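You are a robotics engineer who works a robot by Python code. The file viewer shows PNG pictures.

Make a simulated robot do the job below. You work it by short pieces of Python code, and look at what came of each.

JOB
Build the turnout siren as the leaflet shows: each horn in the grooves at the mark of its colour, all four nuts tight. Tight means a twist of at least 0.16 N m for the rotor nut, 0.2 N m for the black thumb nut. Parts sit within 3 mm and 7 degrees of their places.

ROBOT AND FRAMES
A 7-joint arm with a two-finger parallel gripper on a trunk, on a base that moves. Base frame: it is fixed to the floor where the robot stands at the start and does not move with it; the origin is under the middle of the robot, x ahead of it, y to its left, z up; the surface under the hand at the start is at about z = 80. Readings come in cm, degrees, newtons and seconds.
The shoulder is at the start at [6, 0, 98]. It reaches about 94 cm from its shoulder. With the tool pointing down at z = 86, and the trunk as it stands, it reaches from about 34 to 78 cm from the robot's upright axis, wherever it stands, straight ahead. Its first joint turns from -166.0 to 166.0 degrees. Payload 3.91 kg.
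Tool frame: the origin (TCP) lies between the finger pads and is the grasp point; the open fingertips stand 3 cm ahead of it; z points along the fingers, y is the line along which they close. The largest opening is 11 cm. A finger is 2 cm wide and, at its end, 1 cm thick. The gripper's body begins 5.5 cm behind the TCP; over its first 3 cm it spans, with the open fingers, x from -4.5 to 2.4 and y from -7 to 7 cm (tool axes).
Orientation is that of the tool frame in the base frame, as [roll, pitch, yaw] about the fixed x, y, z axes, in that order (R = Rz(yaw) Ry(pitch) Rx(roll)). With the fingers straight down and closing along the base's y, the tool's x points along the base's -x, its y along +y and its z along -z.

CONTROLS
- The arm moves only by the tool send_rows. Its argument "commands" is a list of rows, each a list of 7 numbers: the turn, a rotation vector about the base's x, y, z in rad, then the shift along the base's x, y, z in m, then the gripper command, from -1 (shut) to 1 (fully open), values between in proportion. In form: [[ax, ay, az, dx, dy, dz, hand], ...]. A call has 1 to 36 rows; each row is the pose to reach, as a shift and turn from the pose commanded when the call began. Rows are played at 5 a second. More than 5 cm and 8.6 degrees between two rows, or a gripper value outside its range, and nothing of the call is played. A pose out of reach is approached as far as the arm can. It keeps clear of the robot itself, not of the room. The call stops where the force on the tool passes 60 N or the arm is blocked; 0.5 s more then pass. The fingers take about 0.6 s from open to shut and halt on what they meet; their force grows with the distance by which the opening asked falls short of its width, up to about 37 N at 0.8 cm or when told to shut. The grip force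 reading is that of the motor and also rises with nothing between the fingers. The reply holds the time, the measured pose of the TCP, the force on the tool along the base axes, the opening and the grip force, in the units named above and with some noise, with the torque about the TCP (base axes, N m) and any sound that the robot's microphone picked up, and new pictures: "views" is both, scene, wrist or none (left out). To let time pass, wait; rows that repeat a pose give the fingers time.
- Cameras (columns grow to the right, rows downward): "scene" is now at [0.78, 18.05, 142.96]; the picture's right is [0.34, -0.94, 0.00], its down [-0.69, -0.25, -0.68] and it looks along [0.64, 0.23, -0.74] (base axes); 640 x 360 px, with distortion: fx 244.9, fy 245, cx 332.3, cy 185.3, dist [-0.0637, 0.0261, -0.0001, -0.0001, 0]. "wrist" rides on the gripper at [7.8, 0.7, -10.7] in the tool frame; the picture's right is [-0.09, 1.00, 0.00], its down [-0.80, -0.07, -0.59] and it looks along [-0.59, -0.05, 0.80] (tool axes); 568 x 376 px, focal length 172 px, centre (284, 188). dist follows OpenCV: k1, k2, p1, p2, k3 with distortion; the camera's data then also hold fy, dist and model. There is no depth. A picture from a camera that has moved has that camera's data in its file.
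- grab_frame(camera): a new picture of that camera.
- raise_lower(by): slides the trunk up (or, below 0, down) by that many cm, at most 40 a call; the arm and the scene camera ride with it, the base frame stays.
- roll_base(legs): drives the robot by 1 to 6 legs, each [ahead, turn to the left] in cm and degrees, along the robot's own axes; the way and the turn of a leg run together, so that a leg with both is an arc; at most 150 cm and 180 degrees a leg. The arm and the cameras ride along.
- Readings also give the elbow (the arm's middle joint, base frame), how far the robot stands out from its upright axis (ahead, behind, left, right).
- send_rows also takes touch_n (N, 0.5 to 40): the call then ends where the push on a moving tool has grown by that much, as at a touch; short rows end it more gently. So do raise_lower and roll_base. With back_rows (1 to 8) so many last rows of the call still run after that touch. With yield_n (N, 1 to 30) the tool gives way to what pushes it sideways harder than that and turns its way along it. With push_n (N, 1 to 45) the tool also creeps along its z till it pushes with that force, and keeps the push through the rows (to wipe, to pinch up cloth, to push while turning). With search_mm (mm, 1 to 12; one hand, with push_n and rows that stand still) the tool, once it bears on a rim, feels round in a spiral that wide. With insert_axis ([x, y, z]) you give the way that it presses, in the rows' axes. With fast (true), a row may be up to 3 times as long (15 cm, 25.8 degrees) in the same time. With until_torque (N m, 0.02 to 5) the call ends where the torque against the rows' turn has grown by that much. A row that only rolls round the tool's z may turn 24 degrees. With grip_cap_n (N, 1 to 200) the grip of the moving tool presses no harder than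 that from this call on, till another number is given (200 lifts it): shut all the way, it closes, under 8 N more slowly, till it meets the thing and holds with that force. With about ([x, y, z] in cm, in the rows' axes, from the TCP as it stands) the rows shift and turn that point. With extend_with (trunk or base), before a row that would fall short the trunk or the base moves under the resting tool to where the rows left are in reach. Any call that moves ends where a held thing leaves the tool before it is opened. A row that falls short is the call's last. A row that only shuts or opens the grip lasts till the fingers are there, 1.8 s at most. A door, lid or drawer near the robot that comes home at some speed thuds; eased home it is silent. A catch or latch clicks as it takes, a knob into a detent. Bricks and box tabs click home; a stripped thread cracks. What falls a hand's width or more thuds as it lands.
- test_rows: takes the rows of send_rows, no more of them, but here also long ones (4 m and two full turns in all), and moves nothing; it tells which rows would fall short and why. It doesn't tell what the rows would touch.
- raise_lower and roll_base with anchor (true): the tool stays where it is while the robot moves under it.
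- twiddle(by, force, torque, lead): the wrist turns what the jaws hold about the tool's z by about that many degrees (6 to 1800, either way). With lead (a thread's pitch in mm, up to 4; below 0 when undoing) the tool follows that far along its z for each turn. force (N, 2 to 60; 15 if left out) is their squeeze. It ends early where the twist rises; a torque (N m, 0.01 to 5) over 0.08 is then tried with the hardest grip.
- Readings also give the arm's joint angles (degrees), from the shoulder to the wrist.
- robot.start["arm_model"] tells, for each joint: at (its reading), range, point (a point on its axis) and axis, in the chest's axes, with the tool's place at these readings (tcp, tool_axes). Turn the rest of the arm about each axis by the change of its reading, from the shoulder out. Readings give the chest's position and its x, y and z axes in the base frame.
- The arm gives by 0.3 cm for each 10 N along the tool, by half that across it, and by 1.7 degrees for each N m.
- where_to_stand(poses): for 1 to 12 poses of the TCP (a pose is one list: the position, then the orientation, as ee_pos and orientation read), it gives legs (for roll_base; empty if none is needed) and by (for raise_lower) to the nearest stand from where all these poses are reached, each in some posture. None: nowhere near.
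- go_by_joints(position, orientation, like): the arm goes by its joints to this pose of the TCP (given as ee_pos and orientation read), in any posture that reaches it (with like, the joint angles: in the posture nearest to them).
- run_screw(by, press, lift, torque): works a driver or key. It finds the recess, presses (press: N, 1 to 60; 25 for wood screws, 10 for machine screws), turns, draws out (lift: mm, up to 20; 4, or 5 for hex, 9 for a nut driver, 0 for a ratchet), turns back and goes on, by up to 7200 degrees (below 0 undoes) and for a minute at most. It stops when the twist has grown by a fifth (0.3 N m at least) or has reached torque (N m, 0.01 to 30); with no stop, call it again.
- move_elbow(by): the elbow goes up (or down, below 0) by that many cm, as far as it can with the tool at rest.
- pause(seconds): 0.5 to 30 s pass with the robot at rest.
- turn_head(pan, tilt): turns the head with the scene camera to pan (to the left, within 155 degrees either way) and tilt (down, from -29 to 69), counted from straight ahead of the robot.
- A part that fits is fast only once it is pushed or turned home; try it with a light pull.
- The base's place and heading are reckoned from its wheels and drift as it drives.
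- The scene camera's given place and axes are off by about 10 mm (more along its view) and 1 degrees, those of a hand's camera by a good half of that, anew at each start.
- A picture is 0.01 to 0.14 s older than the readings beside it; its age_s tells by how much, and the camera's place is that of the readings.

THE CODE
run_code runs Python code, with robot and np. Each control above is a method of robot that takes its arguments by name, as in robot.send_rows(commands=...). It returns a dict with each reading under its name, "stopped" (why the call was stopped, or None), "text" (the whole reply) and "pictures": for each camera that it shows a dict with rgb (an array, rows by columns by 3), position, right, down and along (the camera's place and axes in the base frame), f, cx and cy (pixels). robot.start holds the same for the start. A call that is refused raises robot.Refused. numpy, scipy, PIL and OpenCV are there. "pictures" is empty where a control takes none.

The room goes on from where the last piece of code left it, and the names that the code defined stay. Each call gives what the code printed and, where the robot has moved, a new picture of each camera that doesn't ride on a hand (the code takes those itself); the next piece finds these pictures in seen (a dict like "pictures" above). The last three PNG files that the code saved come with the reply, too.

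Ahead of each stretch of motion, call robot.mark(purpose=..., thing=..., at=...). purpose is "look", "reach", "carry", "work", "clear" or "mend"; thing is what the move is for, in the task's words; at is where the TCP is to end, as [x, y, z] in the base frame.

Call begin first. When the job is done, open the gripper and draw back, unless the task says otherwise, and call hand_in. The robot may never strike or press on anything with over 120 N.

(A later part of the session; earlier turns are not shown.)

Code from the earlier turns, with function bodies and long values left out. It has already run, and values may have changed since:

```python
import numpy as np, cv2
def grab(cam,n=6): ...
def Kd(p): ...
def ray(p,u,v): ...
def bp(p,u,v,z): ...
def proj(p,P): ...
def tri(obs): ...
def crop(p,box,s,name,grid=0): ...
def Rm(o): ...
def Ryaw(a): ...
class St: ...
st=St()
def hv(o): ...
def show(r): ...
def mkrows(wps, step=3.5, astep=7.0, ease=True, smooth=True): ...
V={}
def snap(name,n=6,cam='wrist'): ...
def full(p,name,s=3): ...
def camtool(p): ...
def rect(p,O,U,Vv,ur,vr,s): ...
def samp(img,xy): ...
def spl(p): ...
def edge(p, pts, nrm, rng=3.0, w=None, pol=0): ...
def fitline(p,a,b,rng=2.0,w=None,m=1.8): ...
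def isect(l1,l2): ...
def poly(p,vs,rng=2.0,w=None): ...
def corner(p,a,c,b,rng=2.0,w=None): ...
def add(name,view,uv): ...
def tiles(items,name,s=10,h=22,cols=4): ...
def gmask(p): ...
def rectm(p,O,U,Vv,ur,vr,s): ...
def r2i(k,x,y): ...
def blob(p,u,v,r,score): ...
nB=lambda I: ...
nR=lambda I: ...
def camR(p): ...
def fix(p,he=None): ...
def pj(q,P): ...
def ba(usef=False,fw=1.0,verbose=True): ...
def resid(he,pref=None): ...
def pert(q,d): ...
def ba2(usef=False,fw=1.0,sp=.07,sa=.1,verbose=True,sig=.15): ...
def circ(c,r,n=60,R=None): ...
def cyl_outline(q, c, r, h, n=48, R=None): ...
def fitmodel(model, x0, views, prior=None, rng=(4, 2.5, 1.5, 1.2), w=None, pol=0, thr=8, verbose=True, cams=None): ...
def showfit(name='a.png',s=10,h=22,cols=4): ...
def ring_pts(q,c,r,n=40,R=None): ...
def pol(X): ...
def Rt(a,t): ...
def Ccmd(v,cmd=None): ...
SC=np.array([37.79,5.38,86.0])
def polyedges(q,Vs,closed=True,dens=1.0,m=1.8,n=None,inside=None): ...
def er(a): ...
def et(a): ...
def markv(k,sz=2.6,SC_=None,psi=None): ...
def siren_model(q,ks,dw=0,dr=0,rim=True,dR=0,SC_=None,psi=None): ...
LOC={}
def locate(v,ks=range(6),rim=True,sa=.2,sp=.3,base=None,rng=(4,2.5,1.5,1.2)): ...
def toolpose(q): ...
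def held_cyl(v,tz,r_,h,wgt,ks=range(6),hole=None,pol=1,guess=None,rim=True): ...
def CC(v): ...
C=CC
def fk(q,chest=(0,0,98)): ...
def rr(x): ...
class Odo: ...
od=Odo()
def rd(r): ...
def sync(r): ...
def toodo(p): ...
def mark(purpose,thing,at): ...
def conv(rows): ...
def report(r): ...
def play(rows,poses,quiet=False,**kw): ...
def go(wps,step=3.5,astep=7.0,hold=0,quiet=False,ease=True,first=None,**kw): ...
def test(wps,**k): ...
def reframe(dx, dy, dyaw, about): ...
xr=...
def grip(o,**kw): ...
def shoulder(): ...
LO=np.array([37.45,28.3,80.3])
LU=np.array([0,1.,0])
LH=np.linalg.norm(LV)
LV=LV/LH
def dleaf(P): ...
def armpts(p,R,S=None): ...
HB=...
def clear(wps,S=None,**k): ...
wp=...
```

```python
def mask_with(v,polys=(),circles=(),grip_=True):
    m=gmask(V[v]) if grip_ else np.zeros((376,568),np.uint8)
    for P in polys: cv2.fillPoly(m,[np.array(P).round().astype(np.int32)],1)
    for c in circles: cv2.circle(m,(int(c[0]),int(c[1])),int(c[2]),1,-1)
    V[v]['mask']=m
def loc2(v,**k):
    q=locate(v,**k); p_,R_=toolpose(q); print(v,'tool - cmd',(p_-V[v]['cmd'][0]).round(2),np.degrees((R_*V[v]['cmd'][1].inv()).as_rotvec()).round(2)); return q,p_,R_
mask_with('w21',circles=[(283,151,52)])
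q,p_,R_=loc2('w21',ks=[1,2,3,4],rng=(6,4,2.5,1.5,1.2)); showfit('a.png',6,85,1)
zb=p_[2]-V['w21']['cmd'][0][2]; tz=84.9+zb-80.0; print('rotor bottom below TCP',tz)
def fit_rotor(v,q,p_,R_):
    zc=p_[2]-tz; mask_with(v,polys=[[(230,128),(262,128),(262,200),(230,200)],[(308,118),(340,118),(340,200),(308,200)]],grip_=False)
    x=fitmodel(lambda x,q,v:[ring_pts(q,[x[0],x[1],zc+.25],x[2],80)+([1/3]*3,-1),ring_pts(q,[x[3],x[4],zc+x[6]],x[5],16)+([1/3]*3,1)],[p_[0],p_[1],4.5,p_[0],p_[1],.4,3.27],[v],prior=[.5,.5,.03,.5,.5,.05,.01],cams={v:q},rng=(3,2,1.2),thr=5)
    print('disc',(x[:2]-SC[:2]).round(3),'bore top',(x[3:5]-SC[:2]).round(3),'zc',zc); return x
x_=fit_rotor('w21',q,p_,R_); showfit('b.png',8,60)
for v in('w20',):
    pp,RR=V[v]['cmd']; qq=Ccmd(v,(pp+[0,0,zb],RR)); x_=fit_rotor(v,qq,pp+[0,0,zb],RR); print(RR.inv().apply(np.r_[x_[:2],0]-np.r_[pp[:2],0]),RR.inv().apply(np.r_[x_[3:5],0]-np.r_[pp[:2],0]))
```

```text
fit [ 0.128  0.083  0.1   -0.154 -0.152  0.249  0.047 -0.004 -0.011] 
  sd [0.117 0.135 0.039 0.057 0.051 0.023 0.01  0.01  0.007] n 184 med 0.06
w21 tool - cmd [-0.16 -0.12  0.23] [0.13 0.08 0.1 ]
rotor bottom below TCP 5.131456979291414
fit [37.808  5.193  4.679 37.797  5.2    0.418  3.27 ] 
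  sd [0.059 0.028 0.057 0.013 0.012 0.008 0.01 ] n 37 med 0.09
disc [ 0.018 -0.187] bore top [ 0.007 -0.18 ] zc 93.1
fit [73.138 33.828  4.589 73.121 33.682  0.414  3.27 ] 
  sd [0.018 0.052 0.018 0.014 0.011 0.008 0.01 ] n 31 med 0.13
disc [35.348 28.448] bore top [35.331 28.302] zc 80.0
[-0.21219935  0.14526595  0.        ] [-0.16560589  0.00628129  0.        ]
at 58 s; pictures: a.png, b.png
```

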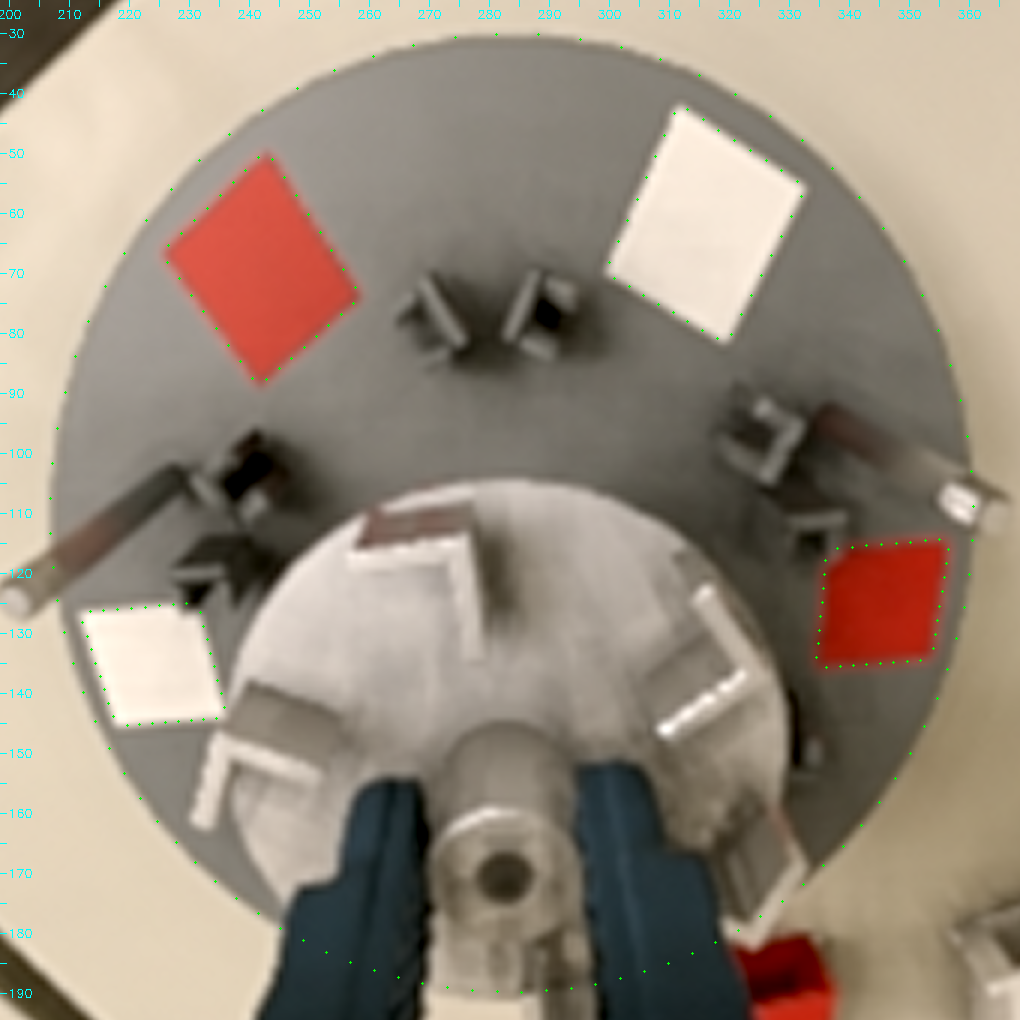

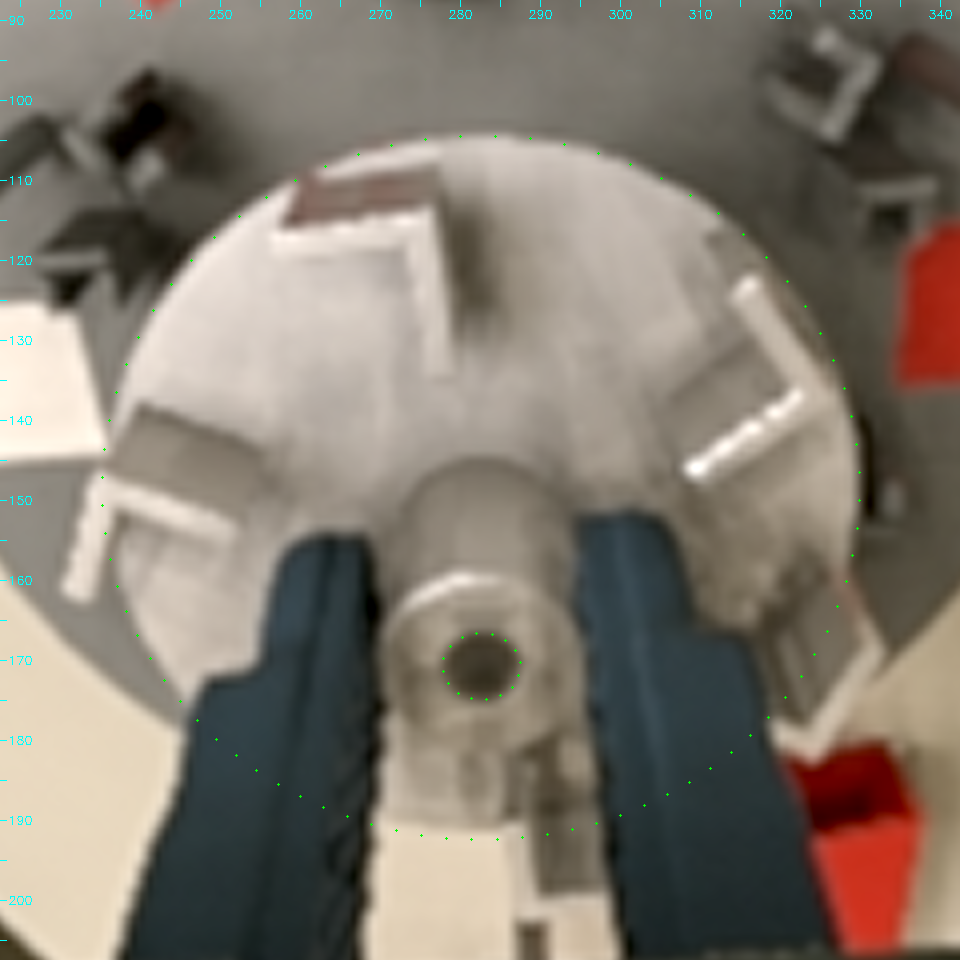

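```python
def shiftframe(p_true,v):
    d=p_true-V[v]['cmd'][0]; st.p=st.p+d; od.t=od.t+np.r_[d[:2],0]; return d
v='w21'; q=LOC[v]; p_,R_=toolpose(q); zc=p_[2]-tz
mask_with(v,polys=[[(228,135),(256,135),(268,152),(270,215),(228,215)],[(306,112),(340,112),(340,215),(284,215),(284,180),(296,150)]],grip_=False)
x=fitmodel(lambda x,q,v:[cyl_outline(q,[x[0],x[1],zc],x[2],.3,120)],[37.75,5.2,4.6],[v],prior=[.5,.5,.3],cams={v:q},rng=(3,2,1.2),thr=5); showfit('b.png',8,60)
print(x[:2]-SC[:2], R_.inv().apply(np.r_[x[:2],zc]-p_))
```

```text
fit [37.717  5.18   4.565] 
  sd [0.013 0.013 0.011] n 38 med 0.15
[-0.07313094 -0.19956591] [-0.12811597 -0.04439203  5.13112441]
at 58 s; pictures: b.png
```

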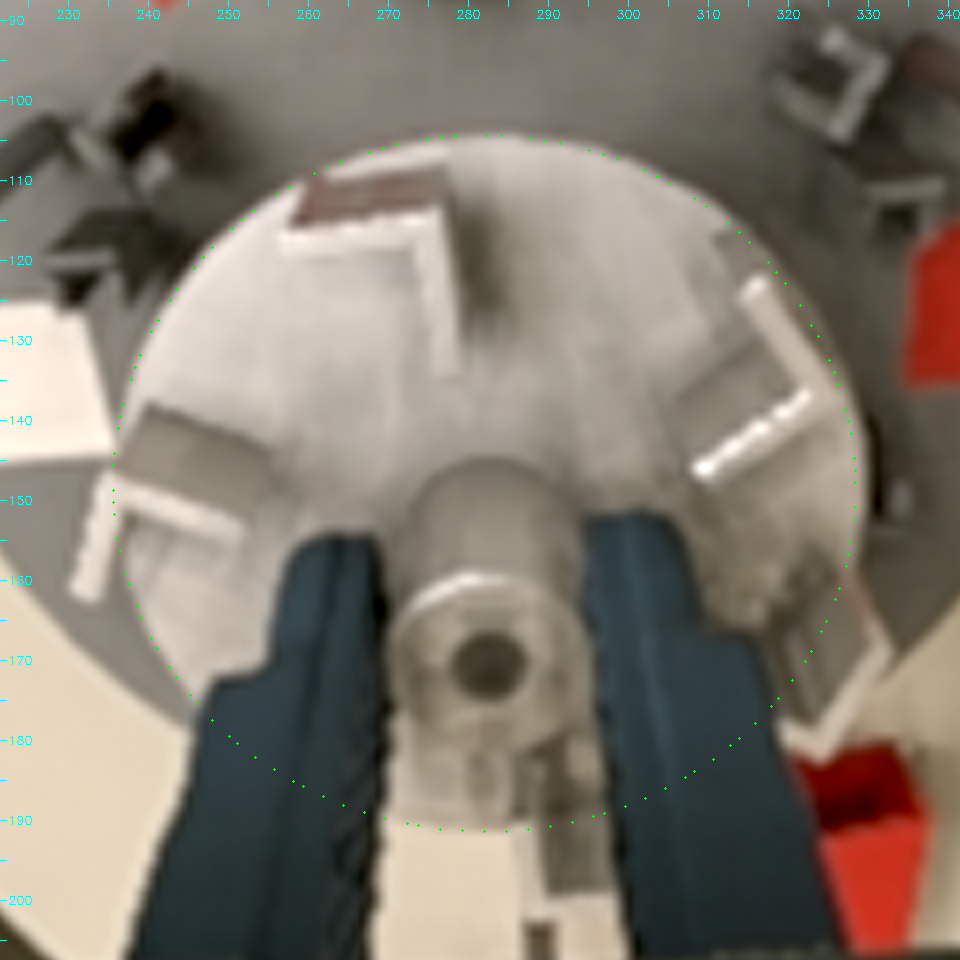

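```python
shiftframe(p_,'w21')
off=np.array([-0.14,0,tz])
def aim(off,target,R=None): return np.array(target,float)-(st.R if R is None else R).apply(off)
r=go([(aim(off,[SC[0],SC[1],91.85]),)],step=.7)
snap('w22'); mask_with('w22',circles=[(283,151,52)]); q,p_,R_=loc2('w22',ks=[1,2,3,4]); e=p_+R_.apply(off)-SC; print('off',e.round(3))
```

```text
t 58.9 stop: None | pos [37.98, 6.12, 97.12] ori [-180.0, -0.2, 155.6] F [0.0, 0.4, 2.8] T [0.04, 0.01, 0.02] open 2.14 ff 21.5 q [45.9, 35.9, -7.8, 111.3, 8.2, 33.4, -32.3]
    ["joints allow a turn about the tool's z of: [250.0, -200.0]"]
    cmd [37.66  5.44 96.98] err [0.1  0.02 0.14] [0.08 0.18 0.2 ] chest [1.26, 41.95, 116.16]
fit [ 0.165  0.106  0.118  0.126 -0.163  0.072  0.046 -0.003 -0.01 ] 
  sd [0.106 0.124 0.037 0.05  0.044 0.021 0.009 0.009 0.007] n 189 med 0.06
w22 tool - cmd [ 0.11 -0.12  0.05] [0.16 0.11 0.12]
off [ 0.104 -0.103  5.899]
at 59 s; pictures: scene
```

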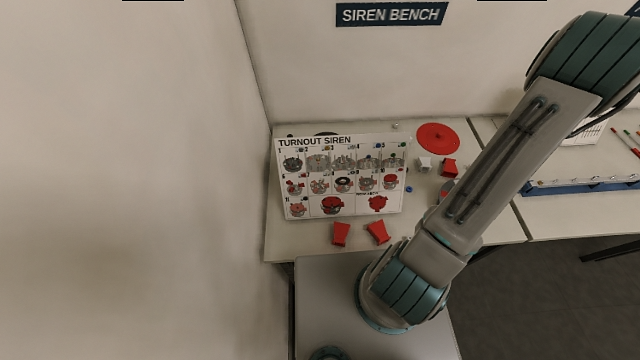

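```python
mask_with('w14'); q14,_,_=loc2('w14')
def axis_z(q,uv,xy):
    zs=np.linspace(84,100,1601); e=np.linalg.norm(pj(q,np.c_[np.tile(xy[:2],(len(zs),1)),zs])-uv,axis=1); return zs[e.argmin()],e.min().round(2)
print('spindle top',axis_z(q14,[283.6,158.8],SC),'thread start',axis_z(q14,[283.2,151],SC))
for v,uv,a in [('w13',(112,191.5),215.2),('w13',(455,187.5),95.2),('w12',(165,140.5),215.2),('w12',(397.7,139.7),95.2)]: print(v,axis_z(LOC[v],uv,SC+7.6*er(a)))
r=robot.pause(seconds=0.5); st.last=r; report(r)
snap('w22'); mask_with('w22',circles=[(283,151,52)]); q,p_,R_=loc2('w22',ks=[1,2,3,4]); e=p_+R_.apply(off)-SC; print('off',e.round(3))
tiles([(V['w21'],(283,150),[]),(V['w22'],(283,150),[])],'b.png',7,55)
```

```text
fit [ 0.007  0.052  0.226 -0.041  0.007  0.127  0.054  0.    -0.009] 
  sd [0.087 0.092 0.034 0.035 0.035 0.019 0.008 0.009 0.007] n 209 med 0.06
w14 tool - cmd [-0.04  0.04  0.12] [0.01 0.05 0.23]
spindle top (np.float64(91.77), np.float64(0.2)) thread start (np.float64(89.98), np.float64(0.19))
w13 (np.float64(94.6), np.float64(0.95))
w13 (np.float64(94.64), np.float64(3.48))
w12 (np.float64(94.63), np.float64(0.46))
w12 (np.float64(94.65), np.float64(1.12))
t 59.4 stop: None | pos [37.98, 6.12, 97.12] ori [-180.0, -0.2, 155.6] F [0.0, 1.0, 4.4] T [0.02, 0.01, 0.01] open 2.14 ff 21.3 q [45.9, 36.0, -7.8, 111.3, 8.3, 33.4, -32.4]
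    ['mean force: [-0.63, 0.71, 3.69]']
    cmd [37.66  5.44 96.98] err [0.1  0.02 0.14] [0.08 0.18 0.2 ] chest [1.25, 41.97, 116.15]
fit [ 0.197  0.074  0.13   0.119 -0.177  0.074  0.046 -0.003 -0.008] 
  sd [0.108 0.121 0.038 0.049 0.045 0.021 0.009 0.009 0.007] n 190 med 0.06
w22 tool - cmd [ 0.11 -0.12  0.05] [0.2  0.07 0.13]
off [ 0.106 -0.106  5.903]
at 59 s; pictures: scene, b.png
```

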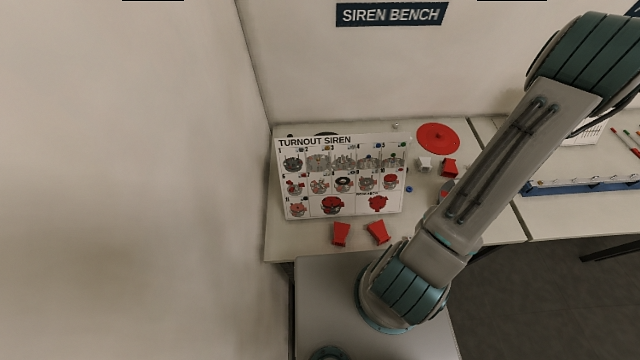

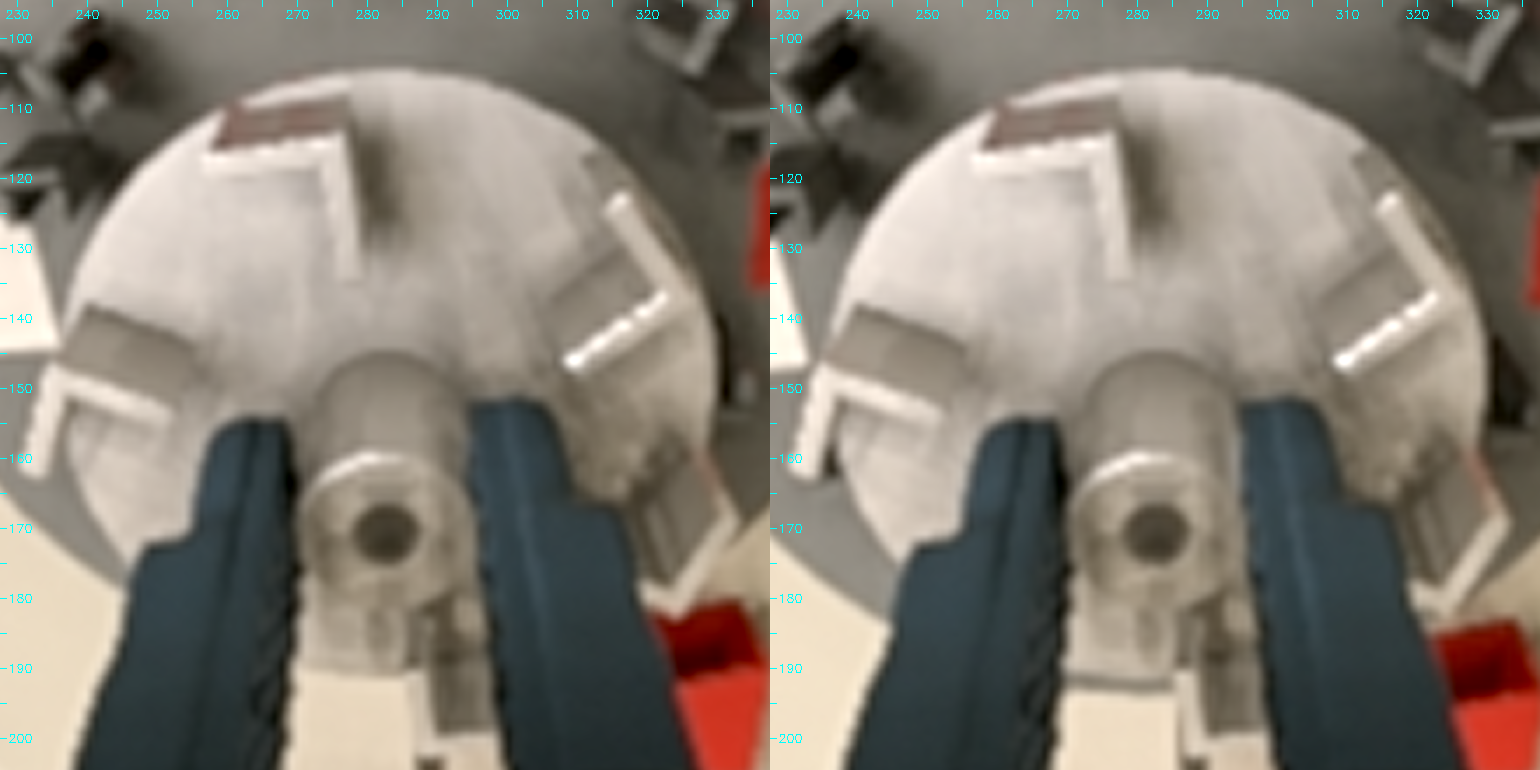

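```python
p1=st.p+[-0.11,0.11,0.06]
r=go([(p1,)],ease=False,quiet=True); report(r)
r=go([(p1-[0,0,2.5],)],step=0.3,ease=False,touch_n=5)
snap('w23'); mask_with('w23',circles=[(283,151,52)]); q,p_,R_=loc2('w23',ks=[1,2,3,4]); e=p_+R_.apply(off)-SC; print('off',e.round(3))
```

```text
t 60.1 stop: None | pos [37.77, 6.18, 96.93] ori [-180.0, -0.1, 155.6] F [0.2, 0.5, -1.4] T [0.03, 0.02, -0.03] open 2.14 ff 20.9 q [46.0, 35.8, -7.8, 111.8, 8.3, 33.1, -32.4]
    ["joints allow a turn about the tool's z of: [250.0, -200.0]"]
    cmd [37.55  5.55 97.04] err [ 0.01 -0.03 -0.11] [0.04 0.09 0.2 ] chest [1.27, 41.94, 116.14]
t 62.2 stop: None | pos [37.79, 6.32, 94.47] ori [-180.0, -0.1, 155.6] F [0.5, -0.4, 0.0] T [0.01, -0.05, 0.01] open 2.14 ff 21.3 q [46.5, 38.7, -7.1, 112.0, 8.8, 29.9, -32.9]
    ["joints allow a turn about the tool's z of: [250.0, -200.0]"]
    cmd [37.55  5.55 94.54] err [ 0.03  0.11 -0.07] [0.04 0.09 0.2 ] chest [1.29, 41.92, 116.15]
fit [ 0.104  0.068  0.136  0.046 -0.13  -0.035  0.043 -0.005 -0.007] 
  sd [0.085 0.103 0.034 0.037 0.032 0.018 0.008 0.009 0.006] n 189 med 0.05
w23 tool - cmd [ 0.04 -0.09 -0.05] [0.1  0.07 0.14]
off [-0.074  0.025  3.361]
at 62 s; pictures: scene
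```

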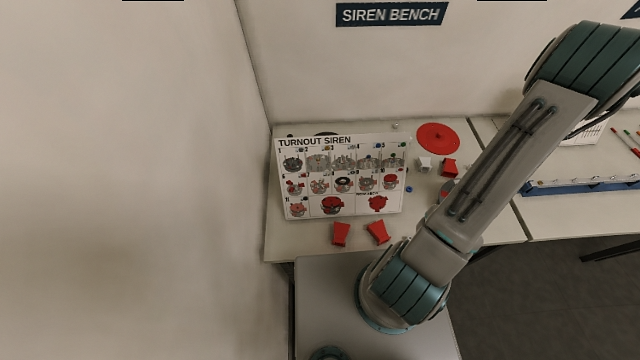

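```python
r=go([(st.p+[0.04,-0.02,-3.05],)],step=0.35,ease=False,touch_n=5)
snap('w24'); mask_with('w24',circles=[(283,151,52)]); q,p_,R_=loc2('w24',ks=[1,2,3,4]); e=p_+R_.apply(off)-SC; print('off',e.round(3)); full(V['w24'],'a.png')
vs=['w0','w9','w12','w13','w21','w23','w24']
for v in vs: V[v]['mask']=None
xb=fitmodel(lambda x,q,v:[cyl_outline(q,[x[0],x[1],80],x[2],x[3])],[47.14,22.9,1.17,.6],vs,prior=[1,1,1,1],w=[1,0,0],pol=1)
```

```text
t 64.6 stop: stopped in row 9: the force on the tool changed by as much as was asked; the commanded pose now lies on the row's line, as far along as the tool got | pos [37.67, 6.26, 92.02] ori [-180.0, -0.1, 155.6] F [0.4, -0.3, 1.5] T [0.03, -0.06, 0.02] open 2.14 ff 21.4 q [47.1, 41.8, -6.4, 111.6, 9.3, 27.2, -33.3]
    ["joints allow a turn about the tool's z of: [250.0, -200.0]", "stopped in row 9: the force on the tool changed by as much as was asked; the commanded pose now lies on the row's line, as far along as the tool got"]
    cmd [37.59  5.53 92.02] err [-0.13  0.07  0.  ] [0.04 0.09 0.2 ] chest [1.27, 41.94, 116.14]
fit [ 0.144  0.091  0.114  0.04  -0.18   0.009  0.04   0.001 -0.005] 
  sd [0.072 0.088 0.031 0.028 0.024 0.014 0.007 0.008 0.005] n 187 med 0.06
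w24 tool - cmd [ 0.03 -0.14 -0.01] [0.14 0.09 0.11]
off [-0.055 -0.033  0.874]
fit [47.097 22.893  1.168  0.674] 
  sd [0.009 0.008 0.005 0.02 ] n 336 med 0.12
at 65 s; pictures: scene, a.png
```

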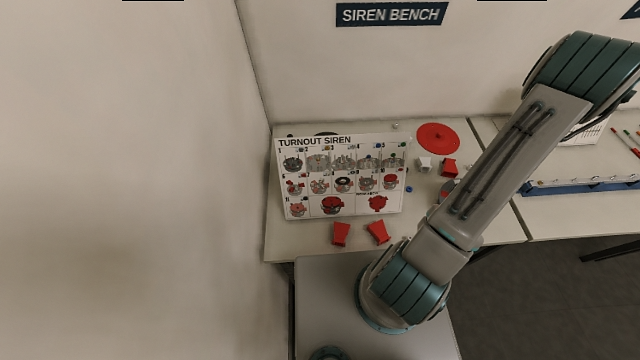

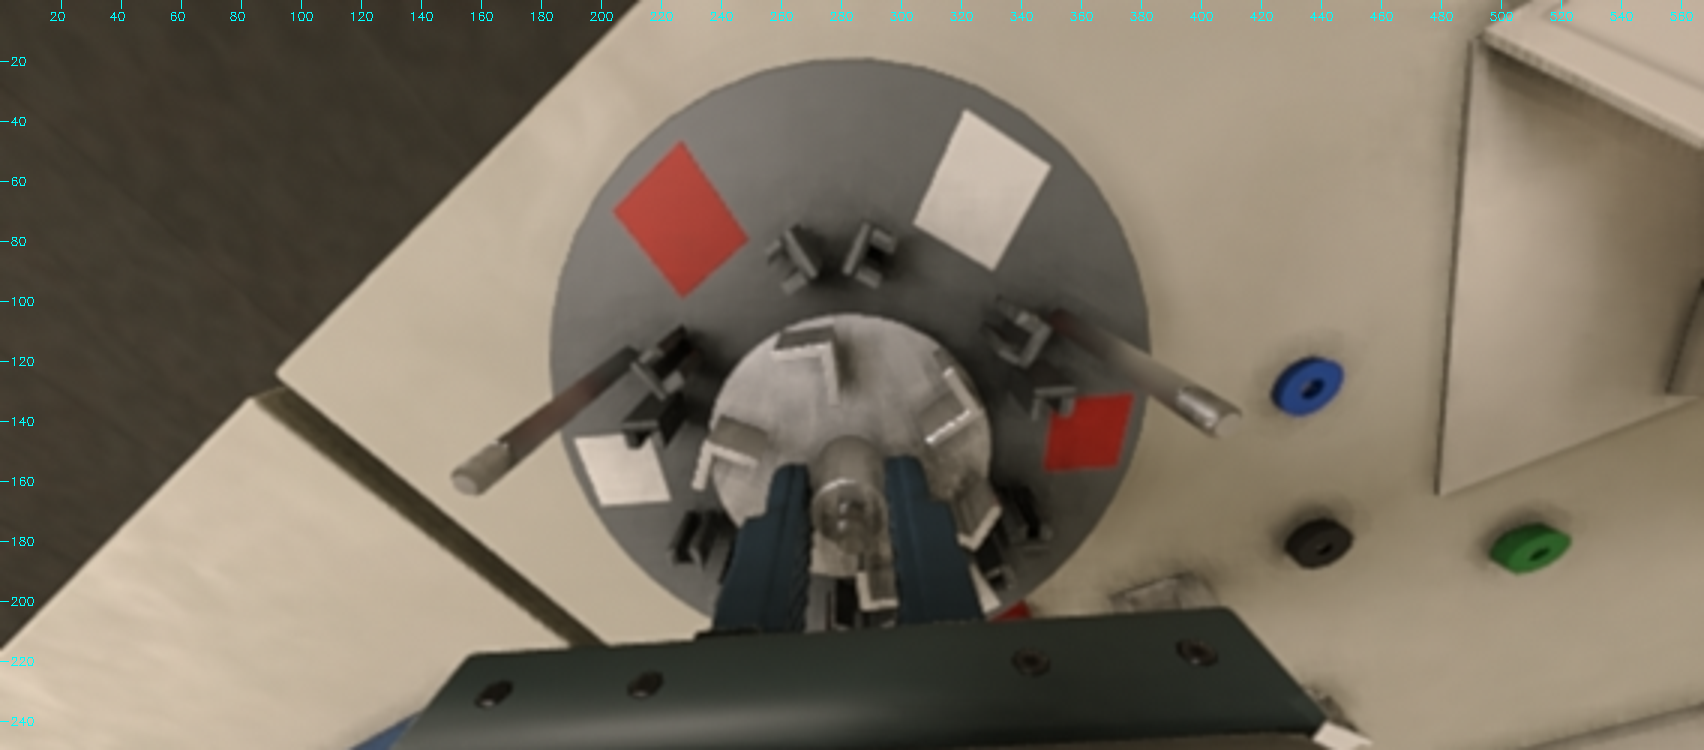

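```python
shiftframe(p_,'w24')
HB=np.array([[x,y,z] for x in(-4.5,-1,2.4) for y in(-6.5,-3.5,0,3.5,6.5) for z in(-5.5,-8.5)]+[[x,y,z] for x in(-4.5,0,3) for y in(-6.5,-3,0,3,6.5) for z in(-8.5,-12.5)]+[[x,y,z] for x in(5.5,10) for y in(-2,3) for z in(-9,-13.5)]+[[0,y,3] for y in(-3,0,3)])
Rb=Rt(90,9); Pb=np.r_[xb[:2],80.2]-Rb.apply([0,0,3])
wp=[(st.p+[0,0,7.5],Ryaw(-15),3.6),([45,12,99],Rt(50,5),3.8),(Pb+[0,-3,9],Rt(88,9)),(Pb+[0,0,2.2],Rb)]
clear(wp+[(Pb,)],astep=8); test(wp+[(Pb,)],astep=8)
mark('clear','rotor',st.p+[0,0,7.5])
r=grip(3.3)
mark('reach','blue collar',Pb)
r=go(wp,astep=8)
snap('w25'); full(V['w25'],'a.png')
```

```text
19 rows; reach 46.8 47.9 {'leaflet': (2.3, 'hand', [47.0, 22.0, 85.0]), 'leftwall': (29.9, 'upper', [47.0, 22.0, 83.0]), 'backwall': (32.3, 'hand', [47.0, 20.0, 91.0])}
19 every row is in reach
t 65.1 stop: None | pos [37.67, 6.25, 92.01] ori [-180.0, -0.1, 155.6] F [-0.1, 0.0, 0.5] T [0.02, -0.02, -0.01] open 3.35 ff 0.0 q [47.1, 41.8, -6.4, 111.5, 9.3, 27.2, -33.3]
    ['mean force: [0.08, -0.23, 0.48]', "joints allow a turn about the tool's z of: [250.0, -200.0]"]
    cmd [37.62  5.39 92.01] err [-0.13  0.06  0.  ] [0.04 0.09 0.2 ] chest [1.27, 41.94, 116.15]
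t 69.4 stop: None | pos [47.2, 23.24, 85.33] ori [179.9, 8.9, -89.4] F [0.2, -0.3, -0.7] T [0.03, 0.02, -0.02] open 3.78 ff 0.0 q [47.7, 52.1, 19.8, 112.3, -20.5, 23.7, -103.3]
    ["joints allow a turn about the tool's z of: [350.0, -110.0]"]
    cmd [47.1  22.42 85.36] err [ 0.04 -0.05 -0.03] [-0.1   0.1   0.22] chest [1.26, 41.94, 116.15]
at 69 s; pictures: scene, a.png
```

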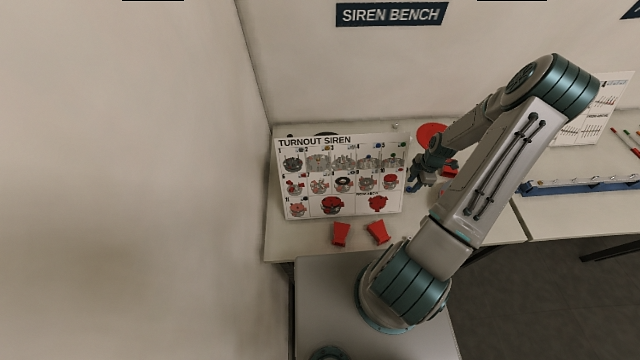

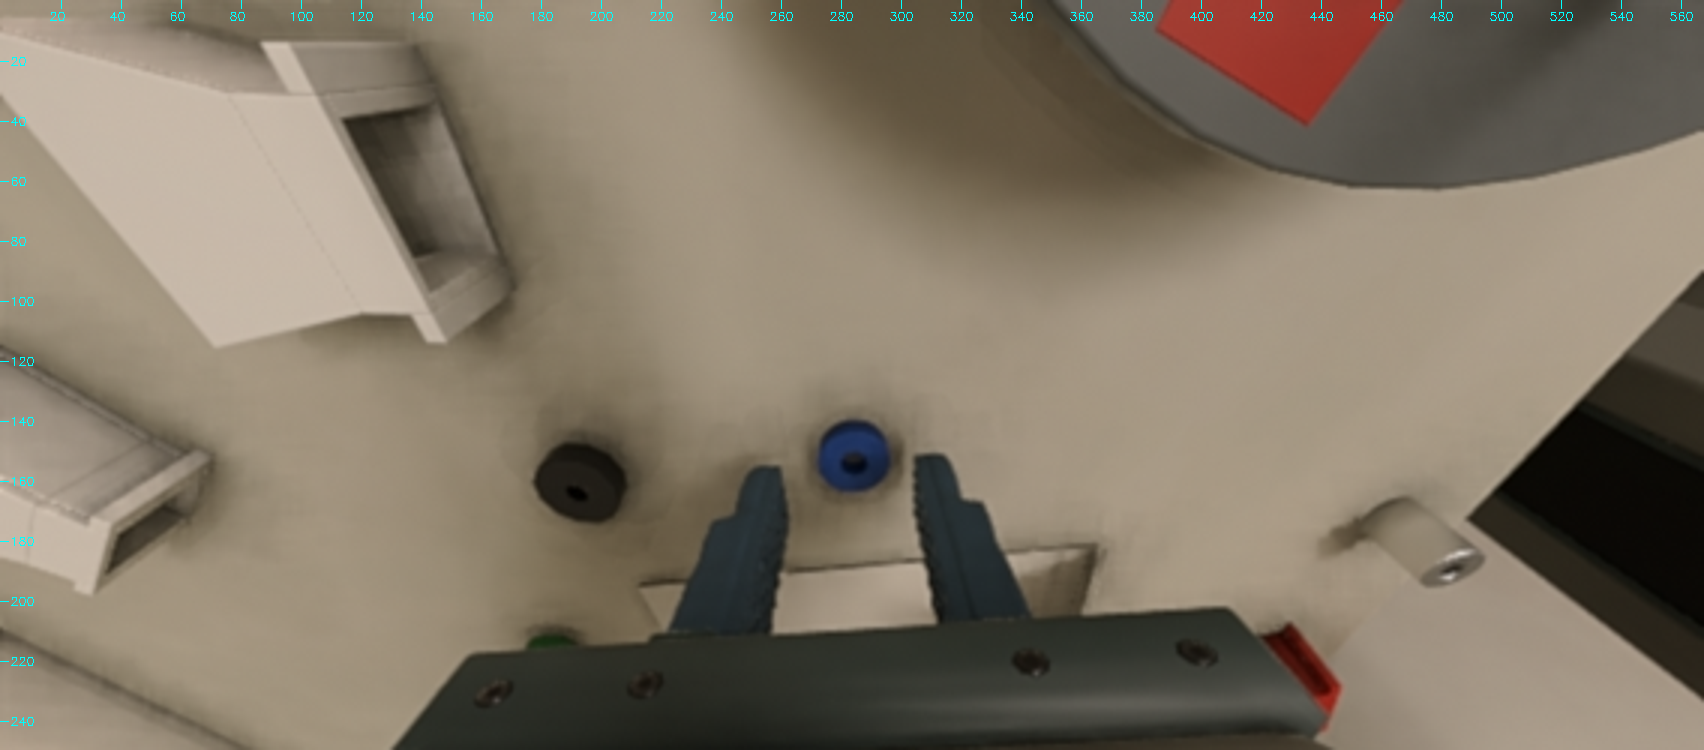

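```python
q=C('w25'); 
for xx in(16,17,18,19,20):
    rr_=ray(q,489,172.5); print(xx,(q['position']+rr_*(xx-q['position'][0])/rr_[0]).round(1))
V['w25']['mask']=np.zeros((376,568),np.uint8)
xb2=fitmodel(lambda x,q,v:[cyl_outline(q,[x[0],x[1],80.05],x[2],.7)],[47.1,22.9,1.17],['w25'],prior=[1,1,.1],w=[1,0,0],pol=1); showfit('a.png')
Pb=np.r_[xb2[:2],80.3]-Rb.apply([0,0,3])
r=go([(Pb+[0,0,.8],),(Pb,)],step=0.45,ease=False,touch_n=3)
r=grip(0,grip_cap_n=20)
snap('w26'); tiles([(V['w26'],(283,165),[])],'b.png',10,40)
```

```text
16 [16.  33.1 75.2]
17 [17.  32.4 75.9]
18 [18.  31.8 76.5]
19 [19.  31.1 77.2]
20 [20.  30.5 77.8]
fit [46.927 23.101  1.171] 
  sd [0.008 0.008 0.006] n 48 med 0.08
t 71.0 stop: None | pos [46.87, 23.57, 83.31] ori [179.9, 8.9, -89.5] F [-0.5, 0.3, 0.3] T [0.0, -0.01, 0.05] open 3.78 ff 0.1 q [46.5, 54.5, 18.4, 112.1, -21.3, 21.1, -102.6]
    ["joints allow a turn about the tool's z of: [350.0, -110.0]"]
    cmd [46.93 22.63 83.26] err [-0.12  0.08  0.05] [-0.1   0.1   0.12] chest [1.27, 41.95, 116.15]
t 72.1 stop: None | pos [46.88, 23.55, 83.3] ori [179.9, 8.9, -89.5] F [-0.9, 1.3, 0.3] T [0.0, 0.0, -0.02] open 2.28 ff 17.4 q [46.6, 54.6, 18.4, 112.1, -21.3, 21.1, -102.6]
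    ['mean force: [-0.07, 0.05, 0.09]', "joints allow a turn about the tool's z of: [350.0, -110.0]"]
    cmd [46.93 22.63 83.26] err [-0.11  0.05  0.04] [-0.1   0.1   0.12] chest [1.27, 41.95, 116.15]
at 72 s; pictures: scene, a.png, b.png
```

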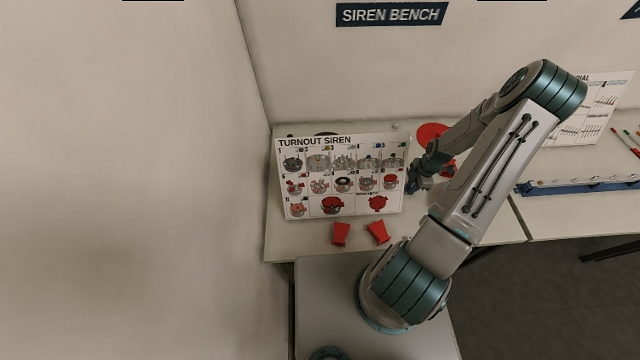

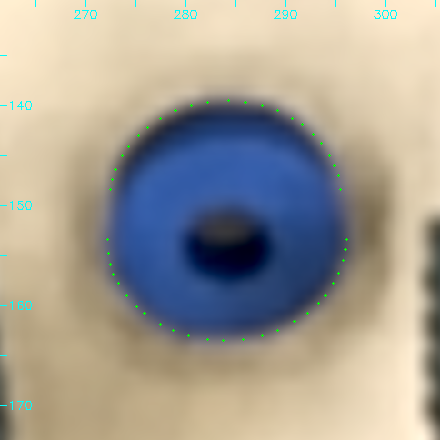

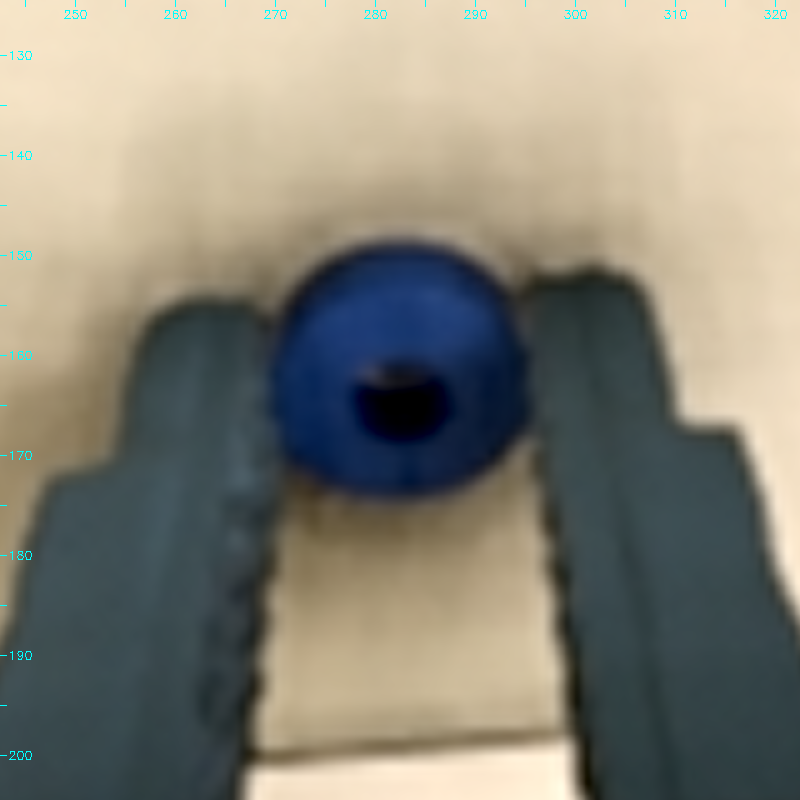

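```python
def intool(v,z0,r_,h,wgt,pol,q=None,hole=None,mask=None):
    q=q or Ccmd(v); p_,R_=toolpose(q); g=p_+R_.apply([0,0,3]); V[v]['mask']=np.zeros((376,568),np.uint8) if mask is None else mask
    def mod(x,q,v):
        P,N=cyl_outline(q,[x[0],x[1],z0],r_,h); keep=np.abs(N[:,0])<.8
        out=[(P[keep],N[keep],wgt,pol)]
        if hole: out.append(ring_pts(q,[x[0],x[1],z0+hole[3]],hole[0],16)+(hole[1],hole[2]))
        return out
    x=fitmodel(mod,g[:2],[v],prior=[1,1],cams={v:q},rng=(3,2,1.2),thr=4); V[v]['mask']=None
    o=R_.inv().apply(np.r_[x,z0]-p_); print('in tool',o.round(3)); return o
offb=intool('w26',80.0,1.17,.78,[1,0,0],1); showfit('b.png'); 
offb[1]=0
Rq=Rt(35,9); Pq=aim(offb,[SC[0],SC[1],92.5],Rq)
mark('carry','blue collar',aim(offb,[SC[0],SC[1],90.2],Rq))
wp=[(st.p+[0,-1,4],),([46,16,98],Rt(70,9)),(Pq+[1,1.5,3.5],Rt(40,9)),(Pq,Rq)]
clear(wp); r=go(wp)
snap('w27'); full(V['w27'],'a.png')
```

```text
fit [46.923 22.97 ] 
  sd [0.013 0.009] n 30 med 0.11
in tool [0.176 0.004 3.276]
12 rows; reach 46.6 47.2 {'leaflet': (2.5, 'hand', [47.0, 22.0, 85.0]), 'leftwall': (29.9, 'upper', [38.0, 5.0, 96.0]), 'backwall': (32.5, 'hand', [47.0, 20.0, 91.0])}
t 75.0 stop: None | pos [37.8, 6.01, 95.82] ori [-179.6, 8.9, -144.3] F [-0.1, -0.1, 0.4] T [0.02, 0.02, -0.01] open 2.24 ff 17.0 q [68.9, 38.3, 15.9, 112.1, -1.8, 30.2, -87.9]
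    ["joints allow a turn about the tool's z of: [310.0, -140.0]"]
    cmd [37.51  5.19 95.76] err [0.1  0.02 0.06] [-0.38 -0.15  0.24] chest [1.26, 41.94, 116.15]
at 75 s; pictures: scene, b.png, a.png
```

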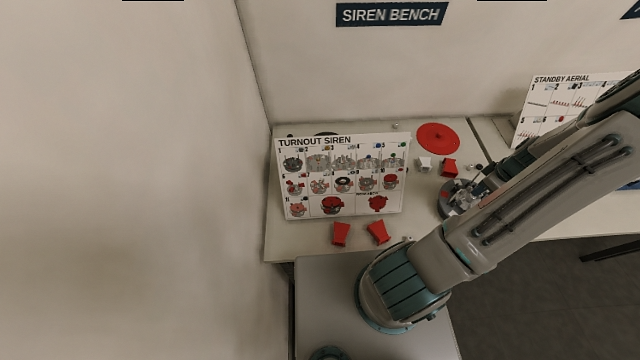

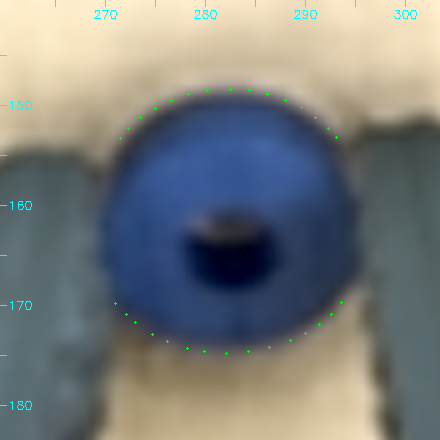

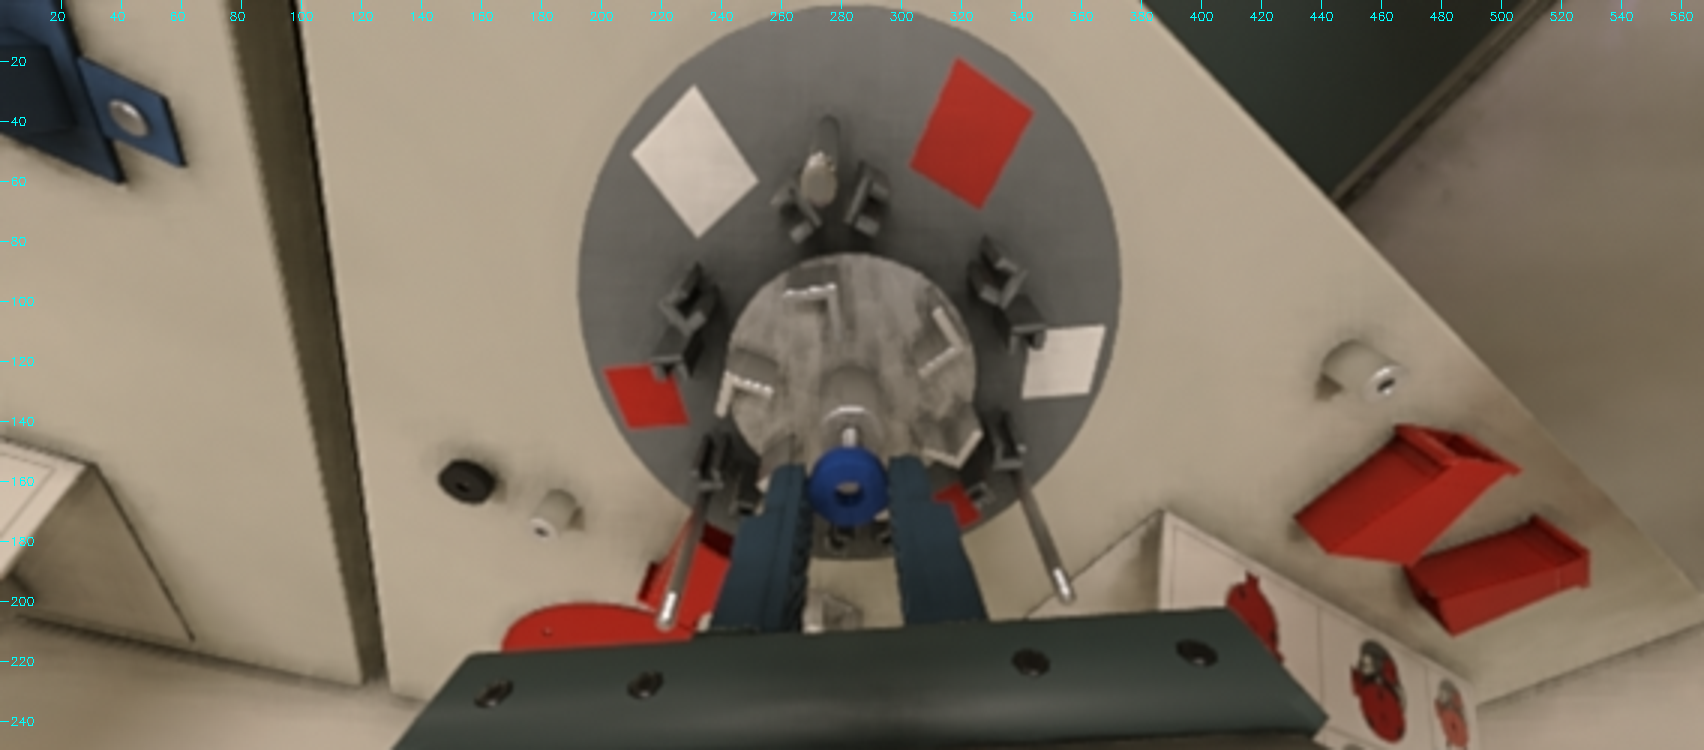

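```python
q,p_,R_=loc2('w27',ks=[2,3,4,5]); 
ob2=intool('w27',(p_+R_.apply(offb))[2],1.17,.78,[1,0,-1],1,q=q); showfit('b.png')
e=p_+R_.apply(offb)-SC; print('off',e.round(3),(p_+R_.apply(ob2)-SC).round(3))
shiftframe(p_,'w27')
p1=aim(offb,[SC[0],SC[1],92.15])
r=go([(p1,),(p1-[0,0,2.3],)],step=0.25,ease=False,touch_n=4)
snap('w28'); q,p_,R_=loc2('w28',ks=[2,3,4,5]); print('off',(p_+R_.apply(offb)-SC).round(3)); tiles([(V['w28'],(283,160),[])],'a.png',10,40)
```

```text
fit [-0.283  0.032  0.133  0.125 -0.051 -0.006  0.042  0.001 -0.011] 
  sd [0.083 0.087 0.033 0.03  0.031 0.019 0.008 0.008 0.006] n 189 med 0.06
w27 tool - cmd [ 0.11 -0.08 -0.03] [-0.28  0.03  0.13]
fit [37.89   5.312] 
  sd [0.014 0.02 ] n 30 med 0.17
in tool [0.166 0.026 3.277]
off [ 0.107 -0.096  6.466] [ 0.1   -0.068  6.466]
t 77.6 stop: stopped in row 11: the force on the tool changed by as much as was asked; the commanded pose now lies on the row's line, as far along as the tool got | pos [37.55, 6.07, 93.74] ori [-179.6, 8.9, -144.2] F [0.0, 0.7, 0.6] T [-0.01, 0.02, 0.01] open 2.24 ff 17.1 q [68.7, 40.7, 15.4, 112.4, -2.4, 27.6, -88.0]
    ["joints allow a turn about the tool's z of: [320.0, -140.0]", "stopped in row 11: the force on the tool changed by as much as was asked; the commanded pose now lies on the row's line, as far along as the tool got"]
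    cmd [37.51  5.19 93.74] err [-0.04  0.01  0.  ] [-0.38 -0.15  0.34] chest [1.26, 41.95, 116.14]
fit [-0.275  0.075  0.207 -0.076  0.024 -0.08   0.041  0.001 -0.009] 
  sd [0.073 0.08  0.032 0.025 0.025 0.017 0.008 0.007 0.005] n 193 med 0.07
w28 tool - cmd [-0.11  0.01 -0.11] [-0.27  0.08  0.21]
off [-0.11  -0.009  4.362]
at 78 s; pictures: scene, b.png, a.png
```

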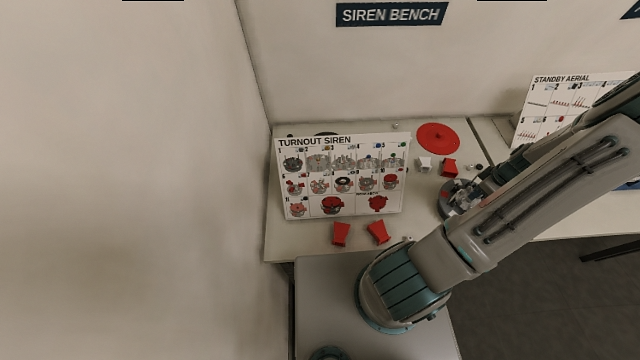

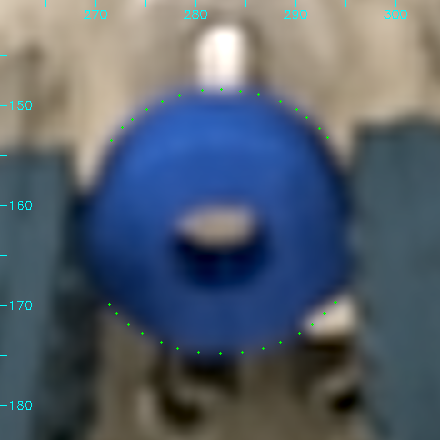

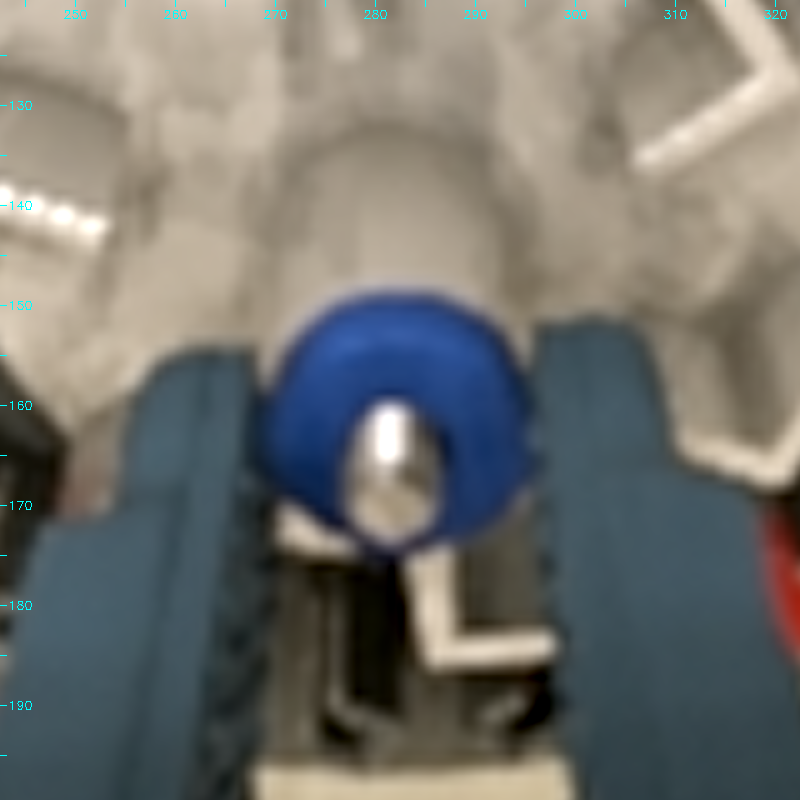

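```python
def line_at_y(q,u,v,y): r_=ray(q,u,v); return (q['position']+r_*(y-q['position'][1])/r_[1]).round(1)
print(line_at_y(C('w9'),495.5,131,36.6),line_at_y(C('w9'),508,88,36.6),line_at_y(C('w24'),556,131,36.6),line_at_y(C('w24'),567,92,36.6))
for v in('w17','w18','w21','w24'): V[v]['mask']=None
xg=fitmodel(lambda x,q,v:[cyl_outline(q,[x[0],x[1],80.0],x[2],x[3])],[62.27,32.67,1.28,1.1],['w9','w13','w17','w21','w24'],prior=[1,1,1,1],w=[1,0,0],pol=1)
tiles([(V['w18'],(247,22),[])],'a.png',12,25)
for yaw in(0,30,45,60,90):
    wp=[(st.p+[0,0,6],),([55,14,97],Ryaw(yaw)),([63,23,91],),([xg[0],xg[1]-1,87],),([xg[0],xg[1],83.3],)]
    print(yaw,end=' ');clear(wp)
test(wp)
```

```text
[55.1 36.6 80.6] [48.3 36.6 80.3] [55.2 36.6 80.5] [50.1 36.6 80.2]
fit [62.371 32.738  1.286  1.012] 
  sd [0.013 0.01  0.007 0.015] n 226 med 0.12
0 17 rows; reach 47.0 58.3 {'leaflet': (1.7, 'hand', [63.0, 25.0, 90.0]), 'leftwall': (30.0, 'upper', [62.0, 33.0, 83.0]), 'backwall': (18.5, 'neck', [63.0, 25.0, 90.0])}
30 17 rows; reach 47.0 58.3 {'leaflet': (2.5, 'hand', [62.0, 31.0, 87.0]), 'leftwall': (30.0, 'upper', [62.0, 33.0, 83.0]), 'backwall': (16.0, 'hand', [63.0, 25.0, 90.0])}
45 17 rows; reach 47.0 58.3 {'leaflet': (2.9, 'fore', [62.0, 33.0, 83.0]), 'leftwall': (30.0, 'upper', [62.0, 33.0, 83.0]), 'backwall': (15.4, 'hand', [63.0, 25.0, 90.0])}
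60 17 rows; reach 47.0 58.3 {'leaflet': (2.9, 'fore', [62.0, 33.0, 83.0]), 'leftwall': (30.0, 'upper', [62.0, 33.0, 83.0]), 'backwall': (15.3, 'hand', [63.0, 25.0, 90.0])}
90 19 rows; reach 47.0 58.2 {'leaflet': (2.9, 'fore', [62.0, 33.0, 83.0]), 'leftwall': (30.0, 'upper', [62.0, 33.0, 83.0]), 'backwall': (16.6, 'hand', [63.0, 25.0, 90.0])}
19 every row is in reach
at 78 s; pictures: scene, a.png
```

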